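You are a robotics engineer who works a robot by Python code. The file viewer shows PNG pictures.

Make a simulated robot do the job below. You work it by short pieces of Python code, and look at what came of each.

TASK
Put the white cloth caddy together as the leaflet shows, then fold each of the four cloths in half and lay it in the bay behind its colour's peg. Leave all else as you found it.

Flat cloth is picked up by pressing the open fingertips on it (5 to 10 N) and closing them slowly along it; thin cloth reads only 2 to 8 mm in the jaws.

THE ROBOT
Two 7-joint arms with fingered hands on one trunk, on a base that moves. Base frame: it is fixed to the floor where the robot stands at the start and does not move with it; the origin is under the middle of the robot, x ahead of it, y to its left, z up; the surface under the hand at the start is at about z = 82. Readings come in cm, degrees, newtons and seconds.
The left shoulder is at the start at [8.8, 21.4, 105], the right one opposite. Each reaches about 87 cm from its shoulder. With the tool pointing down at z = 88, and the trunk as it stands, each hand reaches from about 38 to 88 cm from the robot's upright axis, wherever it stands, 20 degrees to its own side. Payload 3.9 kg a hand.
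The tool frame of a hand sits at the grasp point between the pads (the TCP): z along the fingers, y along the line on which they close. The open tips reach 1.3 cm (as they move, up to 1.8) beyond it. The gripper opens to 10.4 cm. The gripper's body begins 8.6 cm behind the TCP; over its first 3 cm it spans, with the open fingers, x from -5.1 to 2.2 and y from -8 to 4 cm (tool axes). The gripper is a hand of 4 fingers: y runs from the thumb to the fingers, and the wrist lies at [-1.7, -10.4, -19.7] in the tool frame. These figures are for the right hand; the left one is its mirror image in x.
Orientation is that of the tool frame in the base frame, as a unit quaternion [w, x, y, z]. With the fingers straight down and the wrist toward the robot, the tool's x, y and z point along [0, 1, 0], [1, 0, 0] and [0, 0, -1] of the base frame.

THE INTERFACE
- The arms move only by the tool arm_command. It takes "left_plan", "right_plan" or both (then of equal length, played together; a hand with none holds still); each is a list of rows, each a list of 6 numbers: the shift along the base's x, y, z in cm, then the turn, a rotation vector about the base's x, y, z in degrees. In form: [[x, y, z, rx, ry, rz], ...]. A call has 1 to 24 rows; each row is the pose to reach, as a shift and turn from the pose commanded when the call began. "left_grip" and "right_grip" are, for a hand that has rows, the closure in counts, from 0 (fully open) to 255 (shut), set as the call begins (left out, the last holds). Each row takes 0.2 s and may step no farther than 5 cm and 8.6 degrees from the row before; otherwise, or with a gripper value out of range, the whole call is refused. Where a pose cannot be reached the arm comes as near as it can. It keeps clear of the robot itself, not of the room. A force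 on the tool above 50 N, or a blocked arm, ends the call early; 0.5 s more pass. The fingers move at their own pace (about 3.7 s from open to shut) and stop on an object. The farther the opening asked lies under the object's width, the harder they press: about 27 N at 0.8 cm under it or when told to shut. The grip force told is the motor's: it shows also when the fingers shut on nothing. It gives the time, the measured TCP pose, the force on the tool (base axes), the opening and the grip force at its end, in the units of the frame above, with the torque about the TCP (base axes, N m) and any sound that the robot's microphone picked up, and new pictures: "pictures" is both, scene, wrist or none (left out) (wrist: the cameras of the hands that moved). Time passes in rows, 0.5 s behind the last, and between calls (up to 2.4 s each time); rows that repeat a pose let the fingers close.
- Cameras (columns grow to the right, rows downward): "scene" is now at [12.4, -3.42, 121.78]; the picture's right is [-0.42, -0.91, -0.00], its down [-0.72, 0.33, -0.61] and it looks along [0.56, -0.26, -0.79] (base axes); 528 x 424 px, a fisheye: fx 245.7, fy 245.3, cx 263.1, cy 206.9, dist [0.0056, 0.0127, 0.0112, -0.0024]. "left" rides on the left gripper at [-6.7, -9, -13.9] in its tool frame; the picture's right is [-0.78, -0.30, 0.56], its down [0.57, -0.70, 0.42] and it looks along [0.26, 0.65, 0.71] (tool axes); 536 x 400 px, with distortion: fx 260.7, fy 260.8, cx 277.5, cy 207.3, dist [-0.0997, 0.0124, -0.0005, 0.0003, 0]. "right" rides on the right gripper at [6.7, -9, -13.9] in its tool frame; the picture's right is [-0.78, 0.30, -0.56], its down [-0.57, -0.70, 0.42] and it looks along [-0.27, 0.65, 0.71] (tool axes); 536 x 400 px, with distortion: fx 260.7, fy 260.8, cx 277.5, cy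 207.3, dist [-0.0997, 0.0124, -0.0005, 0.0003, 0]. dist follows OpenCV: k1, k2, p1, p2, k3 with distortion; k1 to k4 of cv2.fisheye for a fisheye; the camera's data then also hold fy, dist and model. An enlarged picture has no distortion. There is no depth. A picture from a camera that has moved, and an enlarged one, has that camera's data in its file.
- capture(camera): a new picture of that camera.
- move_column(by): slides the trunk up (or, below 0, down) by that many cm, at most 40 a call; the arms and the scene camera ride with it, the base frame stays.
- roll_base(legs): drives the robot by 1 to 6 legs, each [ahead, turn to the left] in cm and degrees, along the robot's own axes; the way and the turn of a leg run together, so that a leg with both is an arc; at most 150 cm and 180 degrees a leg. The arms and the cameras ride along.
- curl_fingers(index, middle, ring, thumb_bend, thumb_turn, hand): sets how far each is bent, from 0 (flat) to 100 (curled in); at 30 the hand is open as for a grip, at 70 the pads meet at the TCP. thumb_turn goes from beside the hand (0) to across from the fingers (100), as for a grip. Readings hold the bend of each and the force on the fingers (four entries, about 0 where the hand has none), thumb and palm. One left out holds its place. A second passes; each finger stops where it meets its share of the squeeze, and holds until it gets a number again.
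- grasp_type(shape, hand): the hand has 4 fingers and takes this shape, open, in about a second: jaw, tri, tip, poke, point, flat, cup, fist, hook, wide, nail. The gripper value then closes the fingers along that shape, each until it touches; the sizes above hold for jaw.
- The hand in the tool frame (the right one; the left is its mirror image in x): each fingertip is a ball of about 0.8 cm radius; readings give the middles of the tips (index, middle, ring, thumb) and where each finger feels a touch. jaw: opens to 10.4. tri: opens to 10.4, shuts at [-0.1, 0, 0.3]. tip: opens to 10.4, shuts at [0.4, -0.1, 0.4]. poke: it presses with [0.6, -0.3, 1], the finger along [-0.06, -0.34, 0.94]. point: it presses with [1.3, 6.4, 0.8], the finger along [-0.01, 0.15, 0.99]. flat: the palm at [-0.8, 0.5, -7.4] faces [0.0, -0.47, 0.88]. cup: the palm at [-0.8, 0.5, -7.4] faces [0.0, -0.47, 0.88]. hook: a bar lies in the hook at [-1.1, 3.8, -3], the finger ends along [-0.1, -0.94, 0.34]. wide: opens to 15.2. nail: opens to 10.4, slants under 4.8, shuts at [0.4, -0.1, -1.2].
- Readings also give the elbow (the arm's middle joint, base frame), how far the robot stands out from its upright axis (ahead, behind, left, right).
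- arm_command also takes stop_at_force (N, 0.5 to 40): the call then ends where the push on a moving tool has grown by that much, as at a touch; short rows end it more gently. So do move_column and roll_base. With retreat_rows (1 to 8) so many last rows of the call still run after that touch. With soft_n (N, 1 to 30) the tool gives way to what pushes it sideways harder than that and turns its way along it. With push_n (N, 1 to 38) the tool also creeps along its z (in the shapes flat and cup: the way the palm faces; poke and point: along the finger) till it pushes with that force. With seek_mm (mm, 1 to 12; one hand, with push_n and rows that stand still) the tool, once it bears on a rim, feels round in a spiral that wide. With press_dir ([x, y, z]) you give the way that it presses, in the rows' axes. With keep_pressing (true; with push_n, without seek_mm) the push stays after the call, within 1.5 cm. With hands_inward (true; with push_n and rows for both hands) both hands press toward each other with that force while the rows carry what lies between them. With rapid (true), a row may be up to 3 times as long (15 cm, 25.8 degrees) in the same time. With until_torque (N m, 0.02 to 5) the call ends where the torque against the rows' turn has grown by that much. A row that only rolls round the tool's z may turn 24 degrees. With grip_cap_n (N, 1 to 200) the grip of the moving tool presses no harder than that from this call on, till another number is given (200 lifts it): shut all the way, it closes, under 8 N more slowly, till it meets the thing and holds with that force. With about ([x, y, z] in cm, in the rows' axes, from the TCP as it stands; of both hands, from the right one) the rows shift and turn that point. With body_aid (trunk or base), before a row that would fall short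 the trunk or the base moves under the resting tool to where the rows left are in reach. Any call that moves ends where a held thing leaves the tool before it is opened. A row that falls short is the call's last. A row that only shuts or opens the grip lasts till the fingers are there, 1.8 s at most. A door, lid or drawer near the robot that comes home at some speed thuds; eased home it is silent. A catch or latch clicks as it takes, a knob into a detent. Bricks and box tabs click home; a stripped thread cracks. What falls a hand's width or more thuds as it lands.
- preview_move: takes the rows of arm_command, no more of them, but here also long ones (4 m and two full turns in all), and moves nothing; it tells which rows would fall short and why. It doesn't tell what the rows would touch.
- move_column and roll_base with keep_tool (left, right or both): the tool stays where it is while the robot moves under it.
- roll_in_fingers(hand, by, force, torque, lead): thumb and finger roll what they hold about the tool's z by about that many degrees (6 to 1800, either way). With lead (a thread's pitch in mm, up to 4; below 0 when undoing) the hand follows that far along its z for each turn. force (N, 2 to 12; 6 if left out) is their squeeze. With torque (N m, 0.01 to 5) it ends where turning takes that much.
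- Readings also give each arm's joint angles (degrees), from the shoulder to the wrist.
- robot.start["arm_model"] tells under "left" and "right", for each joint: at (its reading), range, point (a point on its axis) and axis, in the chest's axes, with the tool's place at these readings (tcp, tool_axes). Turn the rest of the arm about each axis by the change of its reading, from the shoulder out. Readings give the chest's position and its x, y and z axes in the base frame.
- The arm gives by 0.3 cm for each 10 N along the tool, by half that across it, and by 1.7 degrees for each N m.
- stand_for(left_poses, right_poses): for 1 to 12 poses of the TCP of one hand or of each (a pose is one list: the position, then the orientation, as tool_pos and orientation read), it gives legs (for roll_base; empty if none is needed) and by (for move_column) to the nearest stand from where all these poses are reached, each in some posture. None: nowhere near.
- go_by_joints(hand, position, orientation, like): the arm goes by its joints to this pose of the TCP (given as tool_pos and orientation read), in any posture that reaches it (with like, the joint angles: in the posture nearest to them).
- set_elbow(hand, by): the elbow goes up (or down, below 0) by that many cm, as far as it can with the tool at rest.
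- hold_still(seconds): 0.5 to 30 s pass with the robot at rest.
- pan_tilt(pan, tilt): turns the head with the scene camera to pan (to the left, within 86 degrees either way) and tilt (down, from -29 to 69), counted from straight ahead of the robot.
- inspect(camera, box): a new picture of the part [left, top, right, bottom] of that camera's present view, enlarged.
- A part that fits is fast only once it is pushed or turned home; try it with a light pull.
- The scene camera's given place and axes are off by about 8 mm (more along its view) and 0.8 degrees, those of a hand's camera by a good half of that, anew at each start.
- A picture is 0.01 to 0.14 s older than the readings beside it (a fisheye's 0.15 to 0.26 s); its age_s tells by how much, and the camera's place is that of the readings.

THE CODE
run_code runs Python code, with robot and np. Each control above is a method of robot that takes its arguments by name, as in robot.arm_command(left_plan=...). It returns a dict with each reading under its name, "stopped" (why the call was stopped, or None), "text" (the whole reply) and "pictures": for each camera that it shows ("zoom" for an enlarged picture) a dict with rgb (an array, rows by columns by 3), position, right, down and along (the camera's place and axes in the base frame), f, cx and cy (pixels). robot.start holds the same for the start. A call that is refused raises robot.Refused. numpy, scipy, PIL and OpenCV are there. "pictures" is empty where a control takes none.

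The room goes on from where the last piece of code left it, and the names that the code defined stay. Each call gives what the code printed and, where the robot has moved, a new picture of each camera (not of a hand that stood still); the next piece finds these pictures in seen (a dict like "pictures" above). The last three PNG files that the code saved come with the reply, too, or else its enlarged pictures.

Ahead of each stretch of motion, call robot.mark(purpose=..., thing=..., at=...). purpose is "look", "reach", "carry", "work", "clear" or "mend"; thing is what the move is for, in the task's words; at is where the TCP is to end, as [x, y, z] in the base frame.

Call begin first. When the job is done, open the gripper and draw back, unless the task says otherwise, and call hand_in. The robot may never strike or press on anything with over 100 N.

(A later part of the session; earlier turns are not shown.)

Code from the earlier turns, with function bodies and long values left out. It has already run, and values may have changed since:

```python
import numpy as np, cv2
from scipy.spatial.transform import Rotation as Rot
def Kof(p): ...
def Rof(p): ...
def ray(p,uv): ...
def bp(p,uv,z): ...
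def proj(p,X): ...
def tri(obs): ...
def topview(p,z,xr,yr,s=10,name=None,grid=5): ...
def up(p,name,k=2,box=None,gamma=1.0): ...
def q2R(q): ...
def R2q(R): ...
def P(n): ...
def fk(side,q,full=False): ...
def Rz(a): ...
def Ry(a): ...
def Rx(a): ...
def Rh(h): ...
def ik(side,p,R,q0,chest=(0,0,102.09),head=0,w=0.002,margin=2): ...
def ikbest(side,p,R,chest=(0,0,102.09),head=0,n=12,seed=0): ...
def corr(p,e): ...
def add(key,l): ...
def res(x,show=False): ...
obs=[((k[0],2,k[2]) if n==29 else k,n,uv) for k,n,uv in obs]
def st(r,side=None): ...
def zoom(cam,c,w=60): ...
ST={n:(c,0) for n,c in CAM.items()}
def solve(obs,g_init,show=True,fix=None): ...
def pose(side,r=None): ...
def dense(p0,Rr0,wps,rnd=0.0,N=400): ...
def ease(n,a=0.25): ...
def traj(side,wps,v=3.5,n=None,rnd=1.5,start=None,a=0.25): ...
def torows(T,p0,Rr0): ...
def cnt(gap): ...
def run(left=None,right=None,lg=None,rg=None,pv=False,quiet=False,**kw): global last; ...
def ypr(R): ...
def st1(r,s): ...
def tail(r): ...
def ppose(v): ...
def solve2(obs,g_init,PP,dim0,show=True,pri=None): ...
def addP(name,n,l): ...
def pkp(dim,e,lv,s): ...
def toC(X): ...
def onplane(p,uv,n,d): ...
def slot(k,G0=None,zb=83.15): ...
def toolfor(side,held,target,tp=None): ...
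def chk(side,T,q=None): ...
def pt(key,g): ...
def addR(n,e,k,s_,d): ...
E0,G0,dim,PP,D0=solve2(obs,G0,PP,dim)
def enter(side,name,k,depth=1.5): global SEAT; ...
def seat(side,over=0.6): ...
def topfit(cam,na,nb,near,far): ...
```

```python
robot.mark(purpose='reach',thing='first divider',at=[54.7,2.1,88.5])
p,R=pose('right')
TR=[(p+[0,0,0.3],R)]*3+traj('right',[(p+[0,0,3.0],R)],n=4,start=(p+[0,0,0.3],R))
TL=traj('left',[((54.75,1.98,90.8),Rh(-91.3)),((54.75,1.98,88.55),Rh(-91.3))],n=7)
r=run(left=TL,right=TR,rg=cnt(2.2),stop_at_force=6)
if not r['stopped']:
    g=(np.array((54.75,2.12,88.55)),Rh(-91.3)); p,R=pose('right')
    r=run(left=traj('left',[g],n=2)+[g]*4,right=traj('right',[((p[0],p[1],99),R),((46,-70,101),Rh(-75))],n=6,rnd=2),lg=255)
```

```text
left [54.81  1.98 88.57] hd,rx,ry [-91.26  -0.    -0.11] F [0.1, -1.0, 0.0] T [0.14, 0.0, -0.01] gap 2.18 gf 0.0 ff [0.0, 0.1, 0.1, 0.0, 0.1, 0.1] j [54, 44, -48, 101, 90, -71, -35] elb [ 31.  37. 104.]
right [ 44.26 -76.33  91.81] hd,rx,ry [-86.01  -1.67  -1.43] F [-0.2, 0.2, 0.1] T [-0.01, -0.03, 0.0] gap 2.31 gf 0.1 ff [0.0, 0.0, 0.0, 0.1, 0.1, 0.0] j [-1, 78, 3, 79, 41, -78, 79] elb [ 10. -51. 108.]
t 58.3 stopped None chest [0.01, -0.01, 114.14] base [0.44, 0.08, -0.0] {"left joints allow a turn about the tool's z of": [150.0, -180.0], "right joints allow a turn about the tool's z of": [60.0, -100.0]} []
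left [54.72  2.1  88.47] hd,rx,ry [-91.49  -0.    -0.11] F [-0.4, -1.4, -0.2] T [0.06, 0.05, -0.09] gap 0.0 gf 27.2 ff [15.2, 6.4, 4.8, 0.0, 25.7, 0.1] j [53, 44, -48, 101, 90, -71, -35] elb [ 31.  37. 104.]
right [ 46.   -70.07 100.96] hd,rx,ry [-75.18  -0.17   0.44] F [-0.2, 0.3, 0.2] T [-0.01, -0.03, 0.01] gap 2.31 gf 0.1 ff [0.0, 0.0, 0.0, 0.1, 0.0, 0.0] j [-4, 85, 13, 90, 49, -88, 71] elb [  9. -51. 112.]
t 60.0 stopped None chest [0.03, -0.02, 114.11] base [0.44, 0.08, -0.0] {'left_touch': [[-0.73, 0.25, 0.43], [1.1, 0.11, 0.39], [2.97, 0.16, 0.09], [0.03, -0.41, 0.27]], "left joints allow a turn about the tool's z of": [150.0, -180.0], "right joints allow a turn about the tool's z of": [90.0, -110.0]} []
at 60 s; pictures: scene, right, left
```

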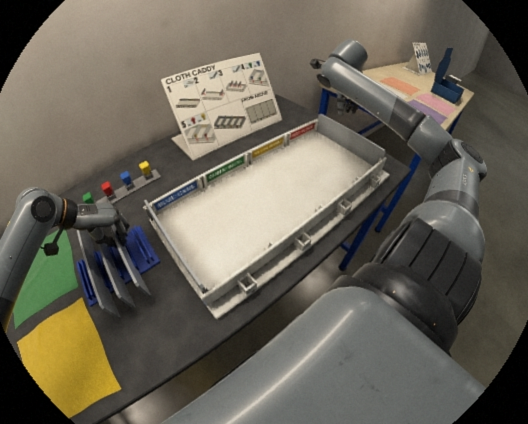

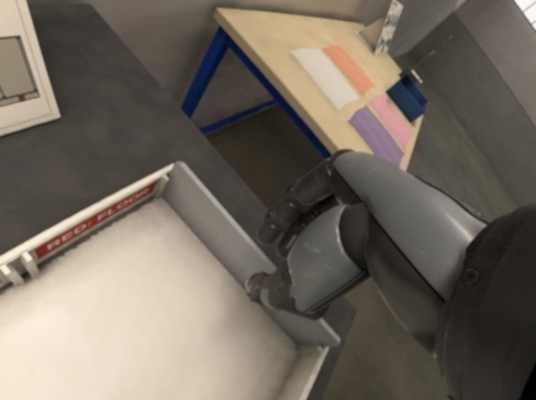

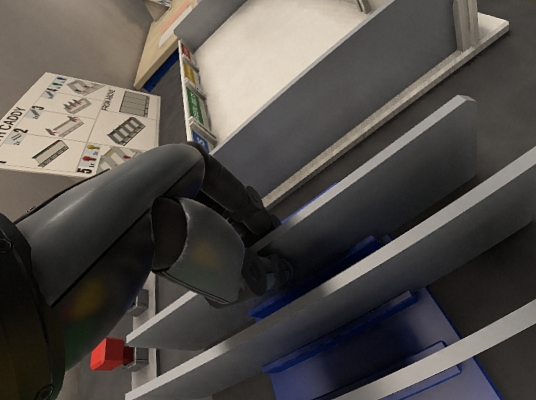

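```python
robot.mark(purpose='carry',thing='first divider',at=[45.9,-25.7,89.1])
p,R=pose('left'); Rt=Rx(-1.3)@Rh(-95.2)
T=traj('left',[((p[0],p[1],99.3),R),((45.9,-25.7,99.3),Rt),((45.9,-25.7,95.2),Rt)],n=17,rnd=1.5,a=0.2)
print(np.array([t[0] for t in T]))
r=run(left=T)
zoom('left',(455,135),130); zoom('left',(470,195),80); zoom('left',(185,345),140);
```

```text
[[ 54.72   2.1   89.63]
 [ 54.72   2.1   91.66]
 [ 54.72   2.1   94.45]
 [ 54.7    2.03  97.3 ]
 [ 54.35   0.93  99.07]
 [ 53.53  -1.64  99.3 ]
 [ 52.65  -4.42  99.3 ]
 [ 51.77  -7.21  99.3 ]
 [ 50.88  -9.99  99.3 ]
 [ 50.   -12.78  99.3 ]
 [ 49.12 -15.57  99.3 ]
 [ 48.23 -18.35  99.3 ]
 [ 47.35 -21.14  99.3 ]
 [ 46.49 -23.85  99.22]
 [ 45.97 -25.46  98.13]
 [ 45.9  -25.69  96.34]
 [ 45.9  -25.7   95.2 ]]
left [ 45.91 -25.73  95.26] hd,rx,ry [-95.27  -1.48   0.18] F [-0.1, -0.3, -0.9] T [0.07, -0.03, -0.01] gap 0.0 gf 27.0 ff [16.7, 6.0, 3.0, 0.1, 25.7, 0.0] j [76, 10, -60, 87, 80, -65, -11] elb [ 37.  18. 109.]
t 63.9 stopped None chest [0.02, -0.02, 114.22] base [0.44, 0.08, -0.0] {'left_touch': [[-0.81, 0.31, 0.41], [1.03, 0.13, 0.36], [2.98, -0.05, 0.01], [0.02, -0.41, 0.35]], "left joints allow a turn about the tool's z of": [50.0, -120.0]} []
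at 64 s; pictures: scene, left, 129_zoom.png, 130_zoom.png, 131_zoom.png
```

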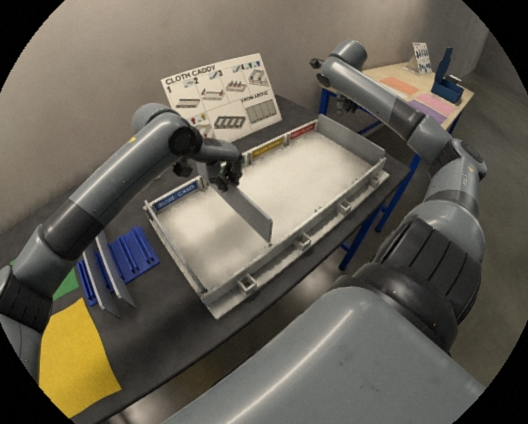

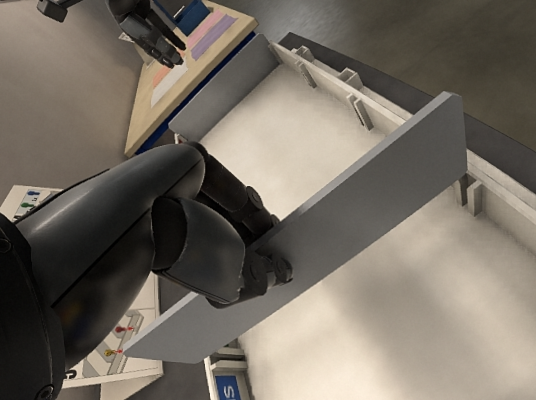

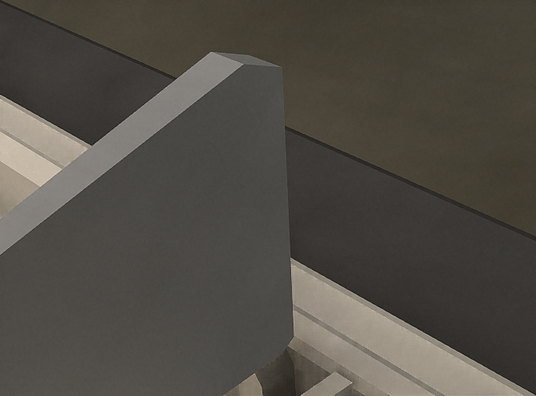

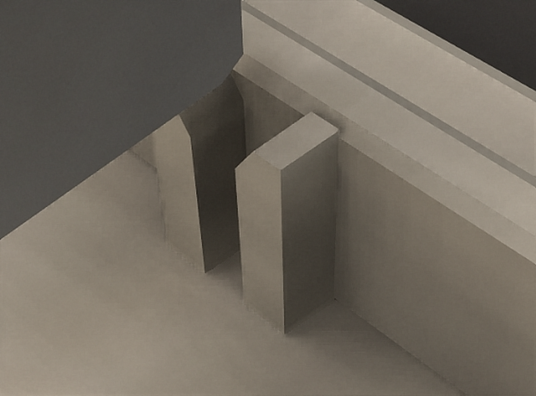

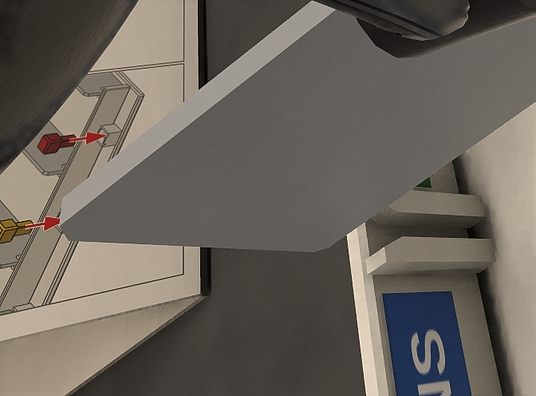

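```python
S=robot.capture(camera='scene')['pictures']['scene']
s1=slot(1,zb=90)[0]
zoom('scene',proj(S,s1+[-14,0,2])[0],60); zoom('scene',proj(S,s1+[14,0,1])[0],50); zoom('left',(215,355),60);
```

```text
at 64 s; pictures: 134_zoom.png, 135_zoom.png, 136_zoom.png
```

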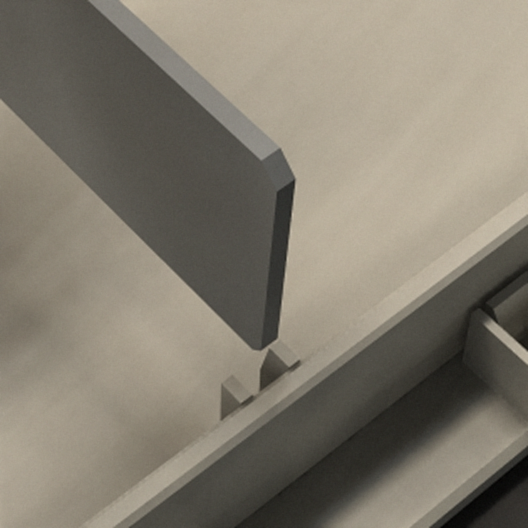

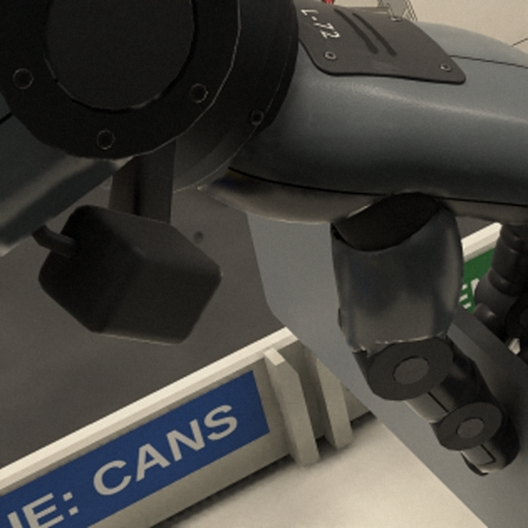

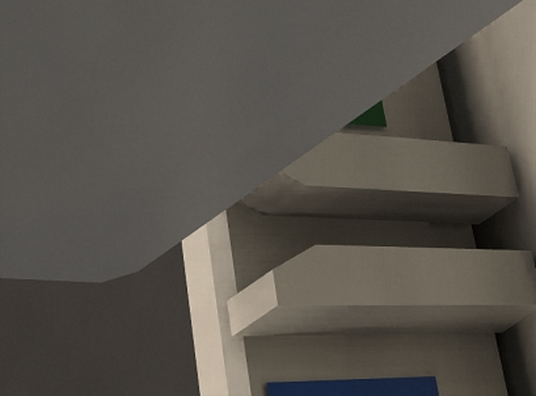

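```python
for n in (129,130,131,136): ST[n]=('left',5)
for n in (134,135): ST[n]=('scene',3)
addP('h3',129,[((-1,3,1),(244,64)),((-1,3,-1),(211,52)),((-1,2,1),(281,67)),((-1,1,1),(294,336))])
addP('h3',130,[((-1,1,1),(243,54))])
addR(130,-1,1,1,dict(to=(280,169),ti=(255,151),sh=(235,168),wo=(339,131),wi=(311,112),bo=(284,334))); addR(130,-1,1,-1,dict(sh=(190,136),bi=(205,273)))
addP('h3',131,[((1,3,1),(60,226)),((1,3,-1),(63,198)),((1,2,1),(72,241))])
addP('h3',136,[((1,1,1),(100,282)),((1,0,1),(137,271))])
addR(136,1,1,1,dict(to=(277,305),ti=(273,270),sh=(316,245),wo=(232,337),wi=(227,301))); addR(136,1,1,-1,dict(sh=(305,185),bi=(517,197),bo=(507,147)))
addP('h3',134,[((-1,3,1),(260,161)),((-1,3,-1),(279,147)),((-1,2,1),(276,193)),((-1,2,-1),(295,179)),((-1,1,1),(261,351)),((-1,1,-1),(277,339))])
add(('f',1,1),[(134,(237,390))]); add(('f',1,-1),[(134,(284,355))]); add(('b',1,1),[(135,(273,356))])
addP('h3',135,[((1,1,1),(262,296)),((1,0,1),(271,313))])
PP['h3']=np.array([45.6,-25.7,89.3,0,0,-1.])
def rep(name,k):
    print('held',PP[name],'slot',slot(k,zb=G0[4])[0],G0[2])
E0,G0,dim,PP,D0=solve2(obs,G0,PP,dim); rep('h3',1)
```

```text
('b', 1, 1) 11 [-0.03  0.09]
('b', 1, -1) 11 [0.   0.08]
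('b', 1, -1) 18 [ 0.03 -0.11]
('f', 0, -1) 12 [ 0.07 -0.09]
('peg', 2) 33 [0.16 0.29]
('P', 'h3', 1, 1, 1) 135 [0.09 0.12]
{'scene': array([-0.3 , -0.17,  0.3 ,  0.26,  0.31, -0.56]), 'left': array([ 0.26,  0.12, -0.04, -0.  , -0.33, -0.04]), 'right': array([ 0.  ,  0.19, -0.44,  0.43,  0.08, -0.34])}
{('left', 0): array([ 0.37, -0.01, -0.11,  0.23, -0.17, -0.2 ]), ('left', 1): array([-0.04,  0.08,  0.16, -0.15, -0.05,  0.15]), ('left', 3): array([-0.2 , -0.02, -0.1 , -0.15,  0.08,  0.15]), ('left', 5): array([ 0.04,  0.02,  0.04,  0.07, -0.1 , -0.13]), ('right', 0): array([ 0.07,  0.18, -0.09,  0.13,  0.33,  0.18]), ('right', 2): array([-0.06, -0.06, -0.05,  0.17, -0.28, -0.42]), ('scene', 0): array([-0.03, -0.02, -0.09, -0.05,  0.13, -0.18]), ('scene', 1): array([ 0.02, -0.01,  0.04, -0.05,  0.01,  0.14]), ('scene', 2): array([-0.02, -0.  , -0.01,  0.07, -0.07,  0.08]), ('scene', 3): array([ 0.02,  0.02,  0.06,  0.05, -0.06, -0.06])}
[('cx', 46.01, 0.1), ('cy', -8.78, 0.09), ('cpsi', -1.18, 0.11), ('cp', 16.88, 0.04), ('cz', 88.0, 0.22), ('cd', 0.85, 0.0), ('cL', 14.29, 0.03), ('rx', 55.18, 0.13), ('ry', 15.76, 0.12), ('rpsi', -1.42, 0.13), ('rp', 4.55, 0.02), ('rz', 90.15, 0.22), ('rL', 14.05, 0.04), ('gx', 78.97, 0.21), ('gy', 5.93, 0.16), ('gpsi', -0.76, 0.38), ('gp', 6.95, 0.03), ('gz', 87.94, 0.23)]
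dim [29.11  8.01  0.6   0.61] [0.07 0.02 0.01 0.01]
rack5 [54.64 -2.33 82.39  0.31 -0.16 -1.45] [0.11 0.11 0.23 0.15 0.14 0.13]
h1 [45.91 -8.6  89.45  1.24 -0.14  3.31] [0.09 0.09 0.23 0.12 0.17 0.13]
h2 [ 45.07 -75.72  89.01   1.73   1.06  -2.08] [0.17 0.18 0.22 0.23 0.1  0.16]
h3 [ 45.91 -25.66  89.32   0.88  -1.31  -0.41] [0.1  0.1  0.22 0.18 0.09 0.13]
held [ 45.91 -25.66  89.32   0.88  -1.31  -0.41] slot [ 45.67 -25.65  88.  ] -1.1811807961847522
at 64 s; pictures: none, as the robot has not moved
```

```python
def insert(side,name,k,f=6):
    global SEAT
    held=ppose(PP[name]); zt=G0[4]
    A=toolfor(side,held,slot(k,zb=zt+0.55)); B=toolfor(side,held,slot(k,zb=zt-5.5)); SEAT=toolfor(side,held,slot(k,zb=zt-4.9))
    print('above',A[0],ypr(A[1]),'seat',SEAT[0])
    T=traj(side,[A],n=3); T+=traj(side,[B],n=14,start=A,a=0.1)
    return run(**{side:T},stop_at_force=f)
r=insert('left','h3',1)
zoom('left',(465,150),80); zoom('left',(185,350),80);
```

```text
above [ 45.8  -25.64  94.49] [-96.01  -2.33   1.53] seat [ 45.8  -25.64  89.04]
left [ 45.79 -25.63  89.04] hd,rx,ry [-95.71  -2.35   1.27] F [0.4, -1.2, 1.0] T [0.18, 0.07, -0.09] gap 0.0 gf 26.9 ff [17.1, 6.1, 3.1, 0.0, 26.5, 0.0] j [70, 9, -63, 85, 78, -60, -15] elb [ 36.  18. 105.]
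t 68.0 stopped stopped in row 17 (left hand): the force on the tool changed by as much as was asked; the commanded pose now lies on the row's line, as far along as the tool got chest [-0.02, 0.01, 114.22] base [0.44, 0.08, -0.0] {'left_touch': [[-0.74, 0.15, 0.38], [1.11, 0.16, 0.41], [2.9, -0.03, 0.0], [0.01, -0.36, 0.41]], "left joints allow a turn about the tool's z of": [50.0, -110.0], 'stopped in row 17 (left hand)': "the force on the tool changed by as much as was asked; the commanded pose now lies on the row's line, as far along as the tool got"} []
at 68 s; pictures: scene, left, 138_zoom.png, 139_zoom.png
```

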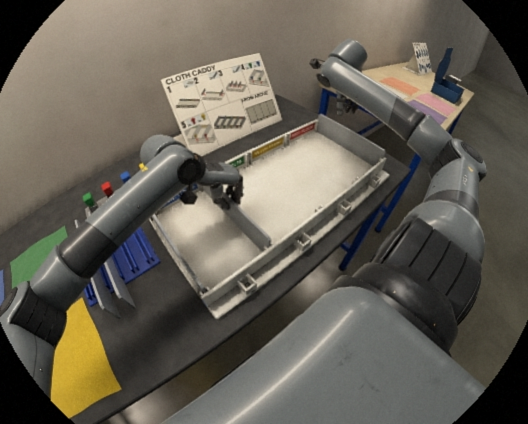

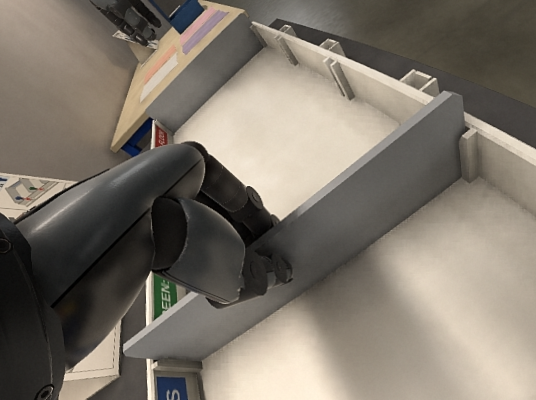

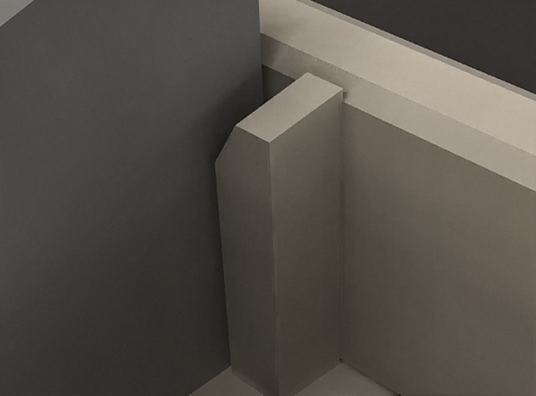

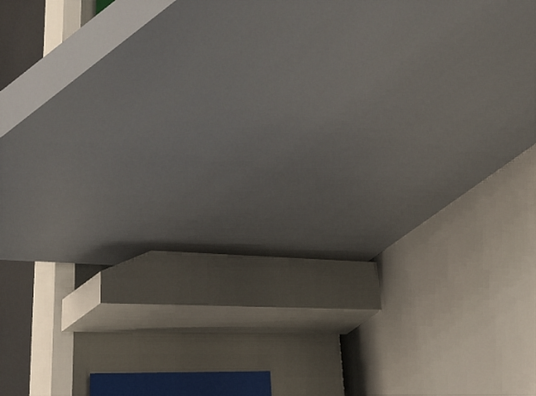

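```python
def lim(T,side):
    TT=[pose(side)]+T
    return max(np.linalg.norm(TT[i+1][0]-TT[i][0]) for i in range(len(T))), max(np.degrees(Rot.from_matrix(TT[i+1][1]@TT[i][1].T).magnitude()) for i in range(len(T)))
p,R=pose('left')
TL=[(p,R)]*2+traj('left',[((p[0],p[1],99),R),((54,5,102),Rh(-70)),((61,34,102),Rh(-35))],n=20,rnd=2.5,a=0.2)
TR=traj('right',[((50,-40,102),Rh(-10)),((55.4,10.65,99),Rh(84)),((55.4,10.65,92.5),Rh(88.3))],n=24,rnd=2.5,a=0.15)
print(lim(TL,'left'),lim(TR,'right'))
print([round(float(np.linalg.norm(TL[min(i,21)][0]-TR[i][0]))) for i in range(24)]); print(np.array([t[0] for t in TL[:8]])); print(np.array([t[0] for t in TR[-7:]]))
r=run(left=TL,right=TR,pv=True)
```

```text
(np.float64(4.036375766473005), np.float64(4.7354876918436135)) (np.float64(4.2110860837010895), np.float64(7.757759430076348))
[45, 42, 39, 35, 31, 29, 29, 29, 29, 29, 29, 29, 28, 28, 28, 28, 27, 27, 27, 27, 25, 25, 25, 26]
[[ 45.79 -25.63  89.04]
 [ 45.79 -25.63  89.04]
 [ 45.79 -25.63  90.56]
 [ 45.79 -25.62  93.08]
 [ 45.85 -25.41  96.41]
 [ 46.32 -23.67  98.81]
 [ 47.26 -20.14  99.53]
 [ 48.3  -16.27  99.92]]
[[53.82 -4.16 99.88]
 [54.27  0.02 99.63]
 [54.71  4.2  99.38]
 [55.14  8.18 98.93]
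 [55.36 10.32 96.91]
 [55.4  10.62 94.22]
 [55.4  10.65 92.5 ]]
every row is in reach
left fingertips at the last pose, as now bent (base frame): [[61.2, 33.0, 101.5], [62.1, 34.6, 101.6], [63.1, 36.2, 101.9], [60.2, 34.4, 101.6]]
right fingertips at the last pose, as now bent (base frame): [[54.7, 12.5, 92.1], [56.6, 12.5, 92.1], [58.6, 12.4, 92.5], [55.4, 8.6, 92.2]]
at 68 s; pictures: scene
```

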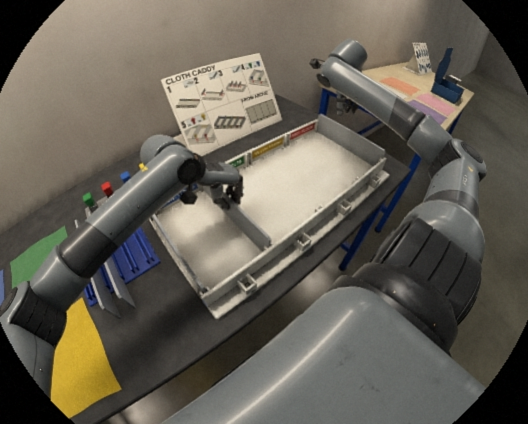

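```python
robot.mark(purpose='reach',thing='second divider',at=[55.4,10.6,88.2])
r=run(left=TL,right=TR,lg=cnt(2.2))
zoom('right',(85,165),60); zoom('right',(372,355),60);
```

```text
left [ 61.04  34.12 101.94] hd,rx,ry [-35.38  -0.31   0.1 ] F [0.6, -0.6, -0.2] T [0.07, 0.08, 0.0] gap 2.34 gf 0.1 ff [0.0, 0.0, 0.1, 0.1, 0.0, 0.1] j [40, 79, -23, 100, 93, -69, -8] elb [ 20.  49. 113.]
right [55.41 10.7  92.52] hd,rx,ry [88.28 -0.01 -0.34] F [-0.2, 0.3, 0.2] T [-0.05, -0.03, -0.01] gap 2.31 gf 0.1 ff [0.0, 0.1, 0.1, 0.0, 0.0, 0.1] j [64, 26, -51, 91, 81, -70, -22] elb [ 36. -27. 106.]
t 73.2 stopped None chest [0.03, 0.04, 114.33] base [0.44, 0.08, -0.0] {"left joints allow a turn about the tool's z of": [80.0, -200.0], "right joints allow a turn about the tool's z of": [180.0, -70.0]} []
at 73 s; pictures: scene, right, left, 144_zoom.png, 145_zoom.png
```

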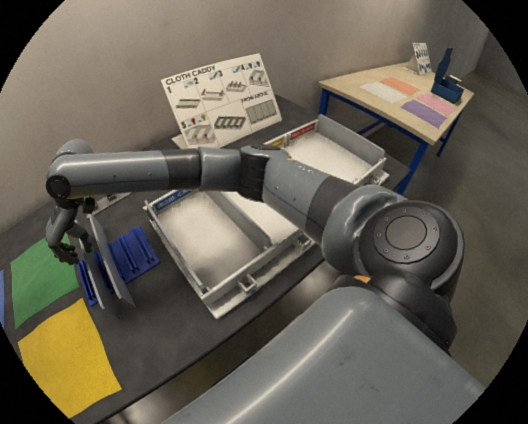

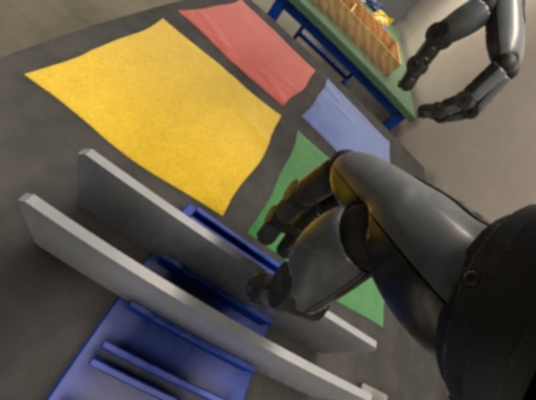

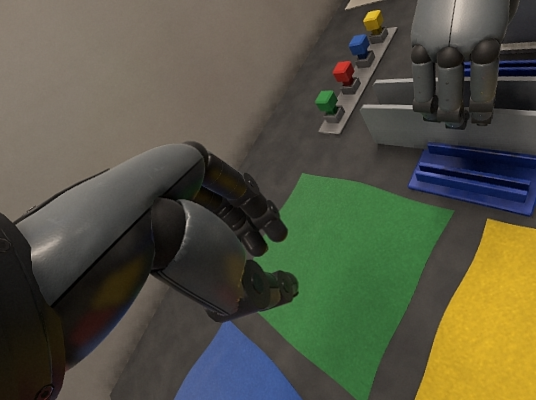

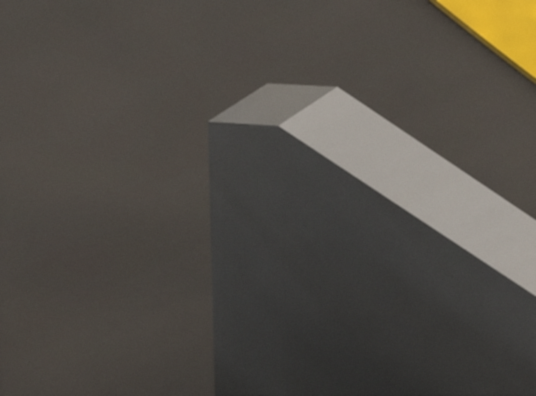

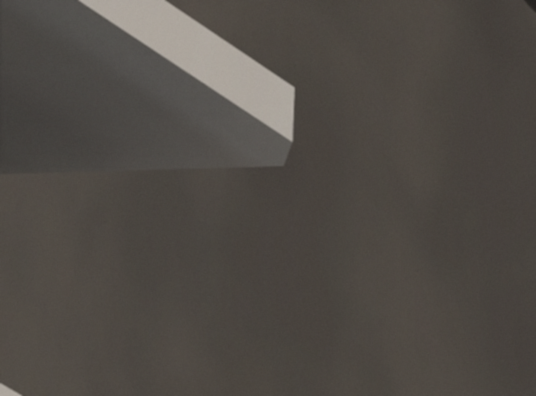

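```python
c1=topfit('right',96,97,[(406,283),(436,264)],[(279,307),(280,270)])
c=topfit('right',144,145,[(279,126),(337,87)],[(293,142),(295,88)])
g=c+(np.array([55.5,15.15,88.2])-c1); print(g)
def grab(side,g,Rg,off):
    r=run(**{side:traj(side,[(g+[0,off,2.8],Rg),(g+[0,off,0],Rg)],n=7,rnd=0.3)},stop_at_force=6)
    if not r['stopped']:
        r=run(**{side:traj(side,[(g,Rg)],n=2)+[(g,Rg)]*4,side[0]+'g':255})
    return r
if abs(g[1]-10.65)<0.5: r=grab('right',g,Rh(88.3),0.15)
```

```text
centre [55.47 14.98 89.96] yaw -2.20112672963706
centre [55.27 10.46 90.  ] yaw -2.2081606123612865
[55.3  10.63 88.25]
right [55.31 10.76 88.23] hd,rx,ry [88.28 -0.11  0.46] F [-0.3, 0.0, 0.2] T [0.0, -0.05, -0.02] gap 2.31 gf 0.0 ff [0.1, 0.1, 0.1, 0.0, 0.0, 0.1] j [61, 25, -54, 89, 79, -68, -24] elb [ 35. -27. 104.]
t 75.6 stopped None chest [0.03, 0.01, 114.33] base [0.44, 0.08, -0.0] {"right joints allow a turn about the tool's z of": [180.0, -60.0]} []
right [55.3  10.66 88.29] hd,rx,ry [88.51  0.34 -0.  ] F [-0.2, 1.0, 0.6] T [0.01, -0.08, 0.1] gap 0.0 gf 26.7 ff [11.8, 10.2, 4.1, 0.1, 25.4, 0.0] j [61, 25, -53, 89, 79, -67, -24] elb [ 35. -27. 104.]
t 77.7 stopped None chest [0.03, 0.03, 114.33] base [0.44, 0.08, -0.0] {'left_mean force': [0.64, -0.71, -0.25], 'right_mean force': [-0.05, 0.74, 0.55], 'right_touch': [[0.7, 0.05, 0.34], [-1.08, 0.09, 0.43], [-2.97, 0.02, 0.13], [-0.14, -0.47, 0.17]], "right joints allow a turn about the tool's z of": [180.0, -70.0]} []
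at 78 s; pictures: scene, right
```

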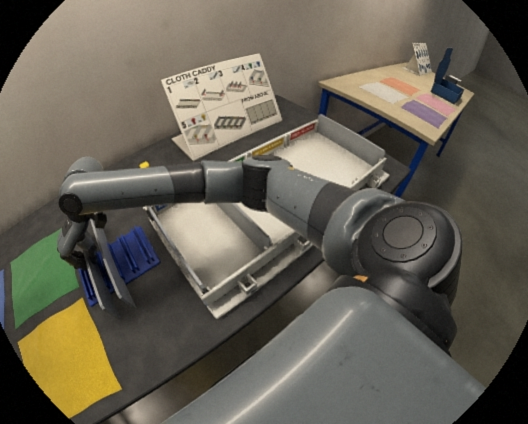

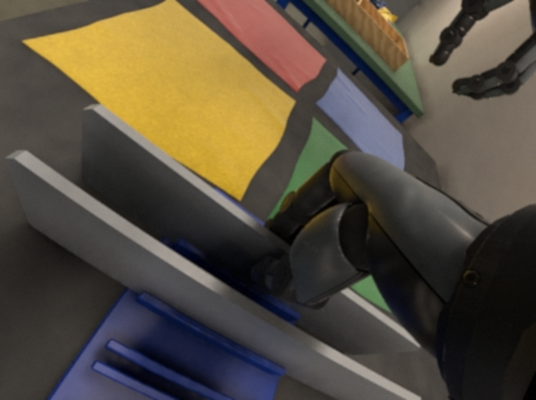

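```python
p,R=pose('right'); s2=slot(2)[0]; Rt=Rx(1.7)@Ry(0.5)@Rh(93.6)
T=traj('right',[((p[0],p[1],99.6),R),((s2[0]+0.1,s2[1]-0.3,99.6),Rt),((s2[0]+0.1,s2[1]-0.3,95.5),Rt)],n=23,rnd=1.5,a=0.2)
print(lim(T,'right')); chk('right',T)
r=run(right=T,pv=True)
if 'every row is in reach' in r['text']:
    robot.mark(purpose='carry',thing='second divider',at=[45.4,-42.7,89.2])
    r=run(right=T)
    zoom('right',(100,120),70); zoom('right',(95,190),70); zoom('right',(368,355),120);
```

```text
(np.float64(3.419708457885103), np.float64(0.3330018370050628))
3 [55.29 10.6  97.5 ] [ 68  27 -48  92  84 -75 -20] 0.0
7 [53.19 -0.78 99.6 ] [ 58  44 -38 107  93 -80 -24] 0.0
11 [ 50.7  -14.24  99.6 ] [ 44  61 -24 114 105 -85 -36] 0.0
15 [ 48.22 -27.69  99.6 ] [ 28  73  -7 110 117 -92 -53] 0.0
19 [ 45.76 -40.98  99.51] [  16   80    5   96  122 -102  -71] 0.0
22 [ 45.42 -42.83  95.5 ] [  12   78    4   94  119 -101  -77] 0.0
every row is in reach
right fingertips at the last pose, as now bent (base frame): [[44.7, -42.3, 95.1], [46.5, -42.2, 95.0], [48.4, -42.1, 95.3], [45.6, -43.9, 95.2]]
right [ 45.44 -42.96  95.39] hd,rx,ry [93.32  1.48  0.39] F [-0.1, 0.4, -0.9] T [-0.07, -0.02, 0.0] gap 0.0 gf 27.2 ff [14.4, 8.7, 2.1, 0.1, 25.2, 0.0] j [12, 80, 3, 94, 120, -99, -77] elb [ 13. -50. 110.]
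t 82.9 stopped None chest [0.03, -0.01, 114.21] base [0.44, 0.09, -0.0] {'right_touch': [[0.79, 0.17, 0.41], [-1.11, -0.05, 0.43], [-2.88, -0.21, -0.05], [0.02, -0.5, 0.16]], "right joints allow a turn about the tool's z of": [240.0, -110.0]} []
at 83 s; pictures: scene, right, 152_zoom.png, 153_zoom.png, 154_zoom.png
```

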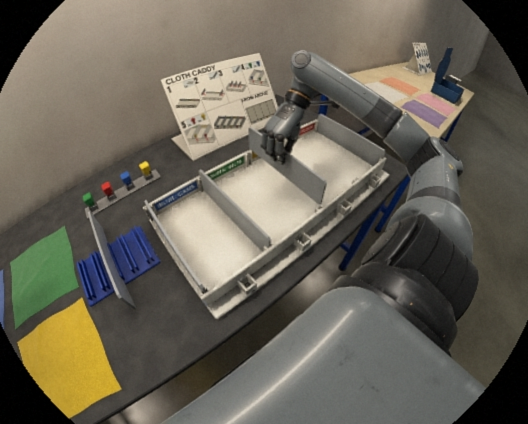

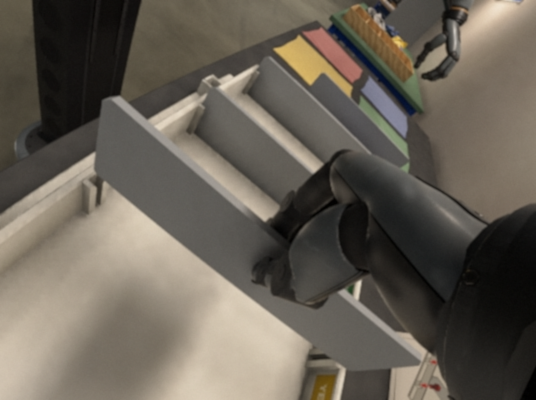

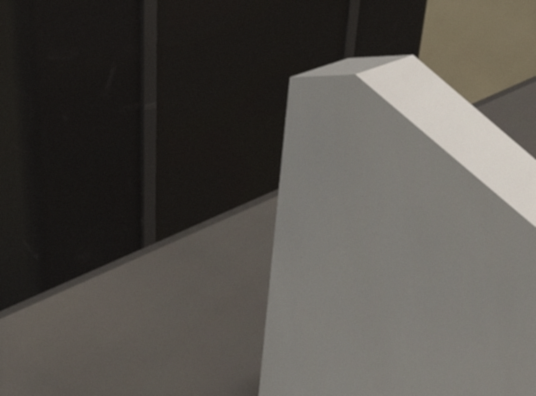

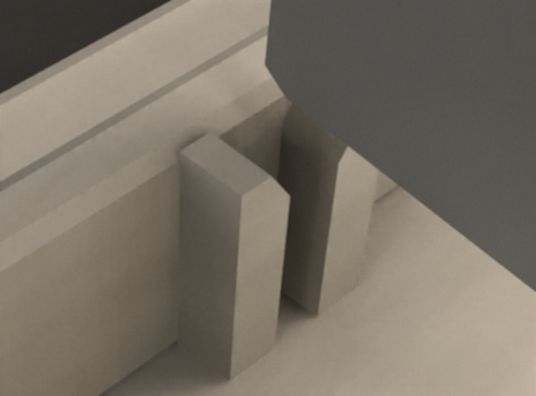

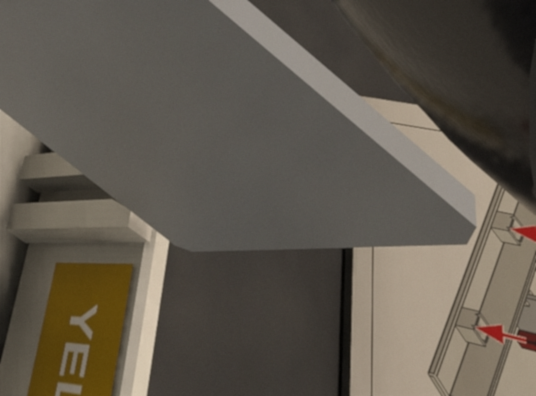

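```python
S=robot.capture(camera='scene')['pictures']['scene']
s1=slot(2,zb=90)[0]
zoom('scene',proj(S,s1+[-14,0,2])[0],55); zoom('scene',proj(S,s1+[14,0,2])[0],50); zoom('right',(332,358),60);
```

```text
at 83 s; pictures: 157_zoom.png, 158_zoom.png, 159_zoom.png
```

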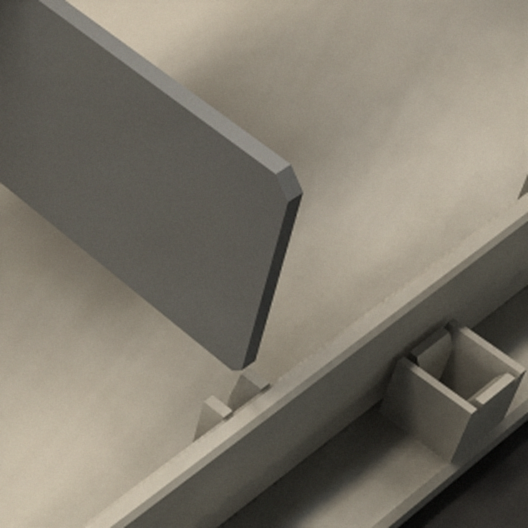

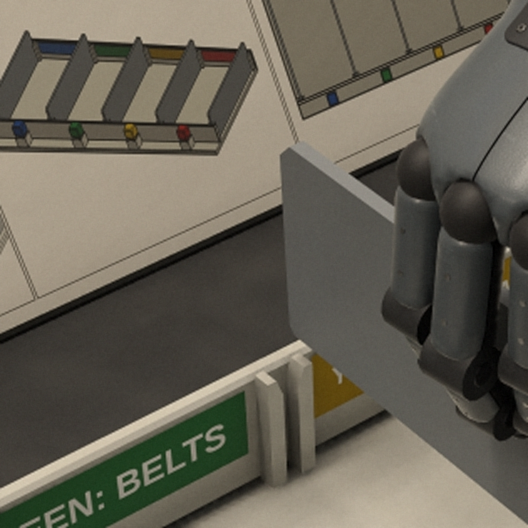

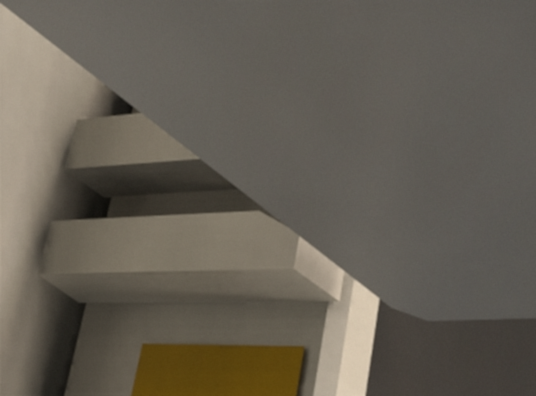

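```python
for n in (152,153,154,159): ST[n]=('right',3)
for n in (157,158): ST[n]=('scene',3)
addP('h4',152,[((-1,3,-1),(356,74)),((-1,3,1),(413,55)),((-1,2,-1),(290,77)),((-1,2,1),(349,58))])
addP('h4',153,[((-1,1,-1),(265,64)),((-1,0,-1),(285,97))])
addR(153,-1,2,-1,dict(to=(242,195),ti=(271,177),sh=(289,196),wo=(180,150),wi=(210,133),bo=(230,380))); addR(153,-1,2,1,dict(sh=(337,161),bi=(317,316)))
addP('h4',154,[((1,3,-1),(475,227)),((1,3,1),(474,196)),((1,2,-1),(466,243))])
addP('h4',159,[((1,1,-1),(426,320)),((1,0,-1),(388,307))])
addR(159,1,2,-1,dict(to=(294,269),ti=(299,237),sh=(260,211),wo=(339,301),bo=(43,276),bi=(51,221))); addR(159,1,2,1,dict(bi=(68,168),bo=(79,120)))
addP('h4',157,[((-1,3,1),(276,174)),((-1,3,-1),(290,165)),((-1,2,1),(288,201)),((-1,2,-1),(302,193)),((-1,1,1),(243,369)),((-1,1,-1),(256,361))])
add(('f',2,1),[(157,(219,407))]); add(('f',2,-1),[(157,(257,381))]); add(('b',2,1),[(158,(265,379))]); add(('b',2,-1),[(158,(299,360))])
addP('h4',158,[((1,3,1),(290,147)),((1,3,-1),(300,141)),((1,2,1),(280,157)),((1,1,1),(290,326)),((1,0,1),(296,337))])
PP['h4']=np.array([45.4,-42.7,89.3,0,0,-1.])
E0,G0,dim,PP,D0=solve2(obs,G0,PP,dim); rep('h4',2)
```

```text
('b', 1, 1) 11 [-0.03  0.1 ]
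('b', 1, -1) 11 [0.   0.08]
('b', 1, -1) 18 [ 0.03 -0.11]
('f', 0, -1) 12 [ 0.06 -0.09]
('peg', 2) 33 [0.16 0.29]
('P', 'h3', 1, 2, 1) 131 [-0.08 -0.02]
('P', 'h3', 1, 1, 1) 135 [0.08 0.13]
('b', 2, -1) 158 [ 0.1  -0.01]
('P', 'h4', 1, 3, -1) 158 [0.09 0.03]
{'scene': array([-0.27, -0.15,  0.32,  0.29,  0.34, -0.5 ]), 'left': array([ 0.25,  0.1 ,  0.01,  0.02, -0.32,  0.02]), 'right': array([ 0.1 ,  0.21, -0.38,  0.55, -0.03, -0.3 ])}
{('left', 0): array([ 0.41, -0.03, -0.14,  0.25, -0.15, -0.21]), ('left', 1): array([-0.07,  0.1 ,  0.17, -0.14, -0.05,  0.15]), ('left', 3): array([-0.21, -0.  , -0.08, -0.14,  0.07,  0.16]), ('left', 5): array([ 0.03, -0.  ,  0.05,  0.04, -0.09, -0.09]), ('right', 0): array([-0.  ,  0.22, -0.14, -0.02,  0.47,  0.2 ]), ('right', 2): array([-0.06, -0.06, -0.04,  0.11, -0.23, -0.37]), ('right', 3): array([ 0.12, -0.03,  0.05,  0.29, -0.25, -0.04]), ('scene', 0): array([-0.04, -0.03, -0.09, -0.06,  0.12, -0.18]), ('scene', 1): array([ 0.02, -0.01,  0.04, -0.05,  0.02,  0.13]), ('scene', 2): array([-0.02,  0.  , -0.01,  0.07, -0.06,  0.07]), ('scene', 3): array([ 0.03,  0.03,  0.07,  0.06, -0.07, -0.04])}
[('cx', 46.05, 0.08), ('cy', -8.83, 0.08), ('cpsi', -1.25, 0.09), ('cp', 16.89, 0.03), ('cz', 87.96, 0.21), ('cd', 0.85, 0.0), ('cL', 14.3, 0.03), ('rx', 55.25, 0.11), ('ry', 15.71, 0.11), ('rpsi', -1.49, 0.12), ('rp', 4.55, 0.02), ('rz', 90.11, 0.21), ('rL', 14.06, 0.04), ('gx', 79.05, 0.19), ('gy', 5.84, 0.14), ('gpsi', -0.85, 0.38), ('gp', 6.95, 0.03), ('gz', 87.91, 0.22)]
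dim [29.1   8.02  0.59  0.6 ] [0.06 0.02 0.01 0.01]
rack5 [54.68 -2.38 82.36  0.33 -0.21 -1.5 ] [0.09 0.09 0.21 0.15 0.13 0.11]
h1 [45.93 -8.65 89.42  1.24 -0.17  3.26] [0.08 0.08 0.21 0.12 0.17 0.12]
h2 [ 45.   -75.8   88.99   1.71   0.97  -2.11] [0.13 0.14 0.21 0.21 0.09 0.14]
h3 [ 45.91 -25.72  89.31   0.9   -1.38  -0.47] [0.08 0.08 0.21 0.18 0.08 0.11]
h4 [ 45.44 -43.09  89.1   -1.34   0.02  -3.17] [0.1  0.1  0.21 0.15 0.07 0.11]
held [ 45.44 -43.09  89.1   -1.34   0.02  -3.17] slot [ 45.31 -42.61  87.96] -1.25042505124125
at 83 s; pictures: none, as the robot has not moved
```

```python
r=insert('right','h4',2,f=6)
zoom('right',(95,160),80); zoom('right',(350,365),80);
```

```text
above [ 45.3  -42.62  94.81] [95.25  2.8   0.39] seat [ 45.3  -42.62  89.36]
right [ 45.3  -42.62  89.21] hd,rx,ry [95.5   2.75  0.13] F [0.2, -0.2, 0.0] T [-0.04, -0.01, -0.06] gap 0.0 gf 27.2 ff [15.0, 9.6, 1.4, 0.0, 26.4, 0.0] j [10, 76, -2, 93, 116, -96, -84] elb [ 13. -50. 108.]
t 86.9 stopped stopped in row 17 (right hand): the force on the tool changed by as much as was asked; the commanded pose now lies on the row's line, as far along as the tool got chest [0.01, -0.01, 114.26] base [0.44, 0.09, -0.0] {'right_touch': [[0.85, 0.19, 0.42], [-1.07, -0.08, 0.38], [-2.93, -0.17, -0.15], [-0.08, -0.46, 0.33]], "right joints allow a turn about the tool's z of": [240.0, -110.0], 'stopped in row 17 (right hand)': "the force on the tool changed by as much as was asked; the commanded pose now lies on the row's line, as far along as the tool got"} []
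at 87 s; pictures: scene, right, 161_zoom.png, 162_zoom.png
```

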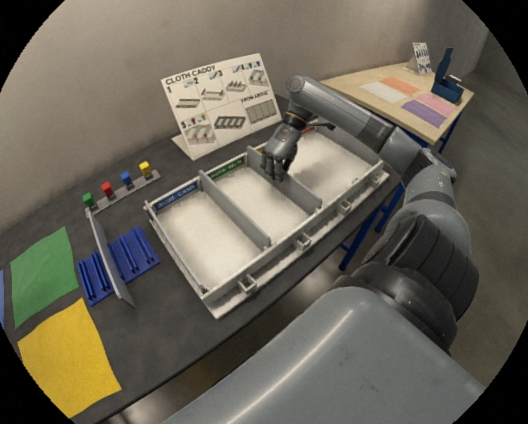

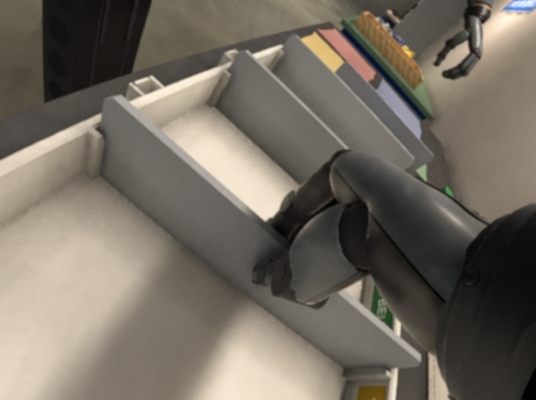

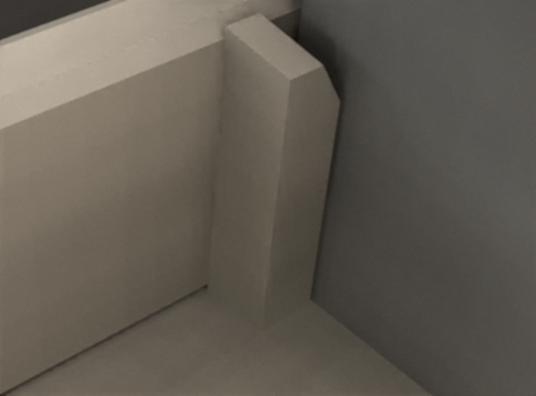

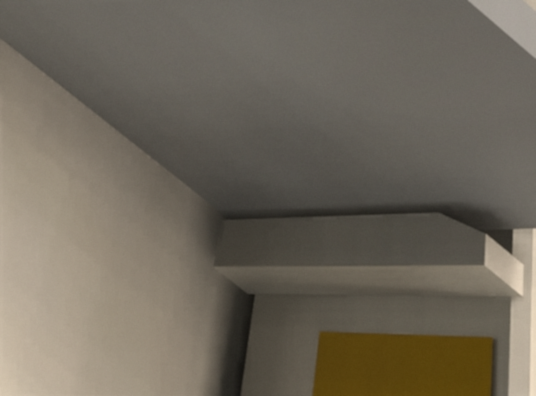

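```python
p,R=pose('right'); g=np.array([55.2,6.1,88.25]); Rg=Rh(88.3)
T=[(p,R)]*2+traj('right',[((p[0],p[1],96.5),R),((g[0],g[1],96.5),Rg),(g,Rg)],n=22,rnd=1.5,a=0.25)
print(lim(T,'right')); print(np.array([t[0] for t in T[:8]]),np.array([t[0] for t in T[-7:]]))
robot.mark(purpose='reach',thing='third divider',at=[55.2,6.1,88.25])
r=run(right=T,rg=cnt(3.0))
zoom('right',(90,120),60); zoom('right',(405,345),60);
```

```text
(np.float64(3.451539866252427), np.float64(0.5351288302047273))
[[ 45.3  -42.62  89.21]
 [ 45.3  -42.62  89.21]
 [ 45.3  -42.62  90.39]
 [ 45.3  -42.62  92.2 ]
 [ 45.32 -42.54  94.56]
 [ 45.57 -41.27  96.32]
 [ 46.22 -38.07  96.5 ]
 [ 46.91 -34.69  96.5 ]] [[53.78 -0.86 96.5 ]
 [54.47  2.52 96.5 ]
 [55.06  5.4  96.  ]
 [55.2   6.08 93.64]
 [55.2   6.1  91.22]
 [55.2   6.1  89.42]
 [55.2   6.1  88.25]]
right [55.18  6.08 88.13] hd,rx,ry [88.17  0.01  0.34] F [-0.1, 0.2, 0.2] T [-0.04, 0.0, -0.01] gap 3.04 gf 0.0 ff [0.0, 0.0, 0.1, 0.0, 0.1, 0.0] j [56, 30, -49, 95, 79, -70, -26] elb [ 34. -31. 103.]
t 93.2 stopped None chest [0.02, 0.01, 114.26] base [0.44, 0.09, -0.0] {"right joints allow a turn about the tool's z of": [120.0, -90.0]} []
at 93 s; pictures: scene, right, 165_zoom.png, 166_zoom.png
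```

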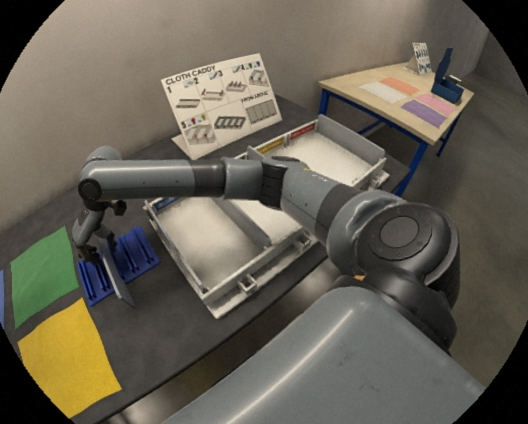

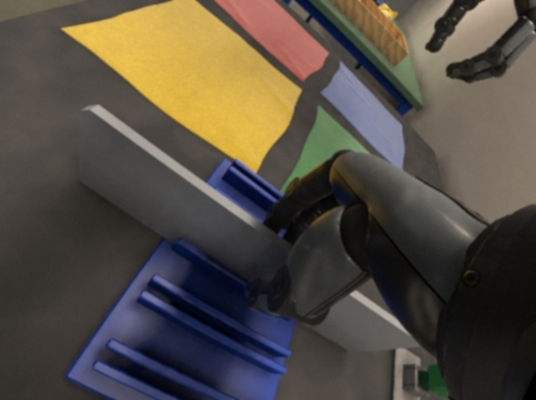

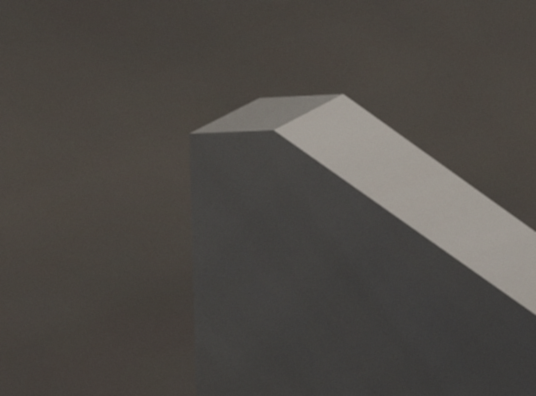

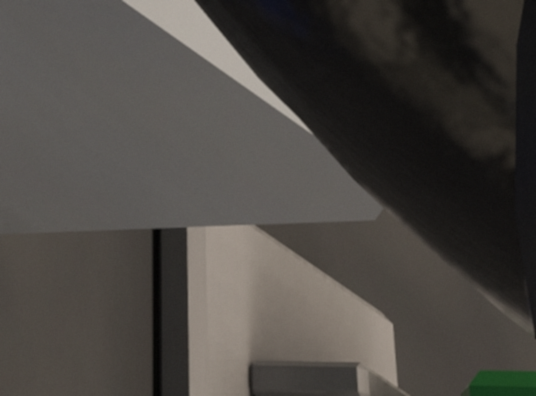

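```python
p,R=pose('right')
r=run(right=[(p,R)]*6,rg=255)
p,R=pose('right'); Rt=Rx(-2.2)@Ry(-0.6)@Rh(-85.5)
T=traj('right',[((p[0],p[1],100.3),R),((53,-15,100.3),Rh(30)),((50,-40,100.3),Rh(-35)),((44.7,-59.5,99.5),Rt),((44.7,-59.5,95.4),Rt)],n=32,rnd=1.5,a=0.15)
print(lim(T,'right')); chk('right',T)
r=run(right=T,pv=True)
if 'every row is in reach' in r['text']:
    robot.mark(purpose='carry',thing='third divider',at=[44.7,-59.5,89.2])
    r=run(right=T)
    zoom('right',(100,120),70); zoom('right',(97,190),70); zoom('right',(368,355),120);
```

```text
right [55.19  6.16 88.19] hd,rx,ry [88.4   0.12  0.23] F [-0.4, 1.1, 0.3] T [0.0, -0.04, 0.09] gap 0.0 gf 27.0 ff [15.4, 6.7, 6.0, 0.1, 27.2, 0.0] j [56, 30, -49, 94, 80, -70, -26] elb [ 34. -30. 103.]
t 95.8 stopped None chest [0.03, 0.04, 114.26] base [0.44, 0.09, -0.0] {'left_mean force': [0.51, -0.71, -0.19], 'right_mean force': [-0.18, 0.58, 0.32], 'right_touch': [[0.75, 0.27, 0.45], [-1.17, 0.11, 0.44], [-3.0, 0.09, 0.1], [-0.02, -0.33, 0.32]], "right joints allow a turn about the tool's z of": [120.0, -90.0]} []
(np.float64(3.7284907320261094), np.float64(6.887853613654367))
3 [55.18  6.08 98.7 ] [ 64  32 -43  97  86 -79 -21] 0.0
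7 [ 54.25  -2.9  100.3 ] [ 54  48 -37 116  76 -77   4] 0.0
11 [ 53.22 -12.89 100.3 ] [ 41  62 -28 129  66 -78  27] 0.0
15 [ 52.   -23.35 100.3 ] [ 25  73 -15 135  59 -81  47] 0.0
19 [ 50.73 -33.95 100.3 ] [  9  78  -1 134  53 -88  63] 0.0
23 [ 48.76 -44.56 100.11] [ -1  77   9 128  47 -97  76] 0.0
27 [ 45.87 -55.19  99.68] [  -5   76   13  118   41 -105   87] 0.0
31 [ 44.7 -59.5  95.4] [  -7   74    9  111   37 -103   94] 0.0
every row is in reach
right fingertips at the last pose, as now bent (base frame): [[45.4, -60.1, 95.1], [43.7, -60.3, 95.1], [41.7, -60.3, 95.3], [44.6, -58.5, 95.1]]
right [ 44.66 -59.51  95.42] hd,rx,ry [-85.3  -2.4  -0.1] F [0.0, 0.2, -1.1] T [0.01, 0.01, 0.0] gap 0.0 gf 27.2 ff [16.6, 5.2, 4.3, 0.0, 26.2, 0.0] j [-10, 81, 9, 112, 43, -100, 98] elb [  7. -51. 110.]
t 103.0 stopped None chest [0.05, -0.03, 114.2] base [0.44, 0.09, -0.0] {'right_touch': [[0.75, 0.29, 0.45], [-1.15, 0.0, 0.42], [-2.93, -0.23, 0.01], [-0.1, -0.42, 0.29]], "right joints allow a turn about the tool's z of": [80.0, -250.0]} []
at 103 s; pictures: scene, right, 172_zoom.png, 173_zoom.png, 174_zoom.png
```

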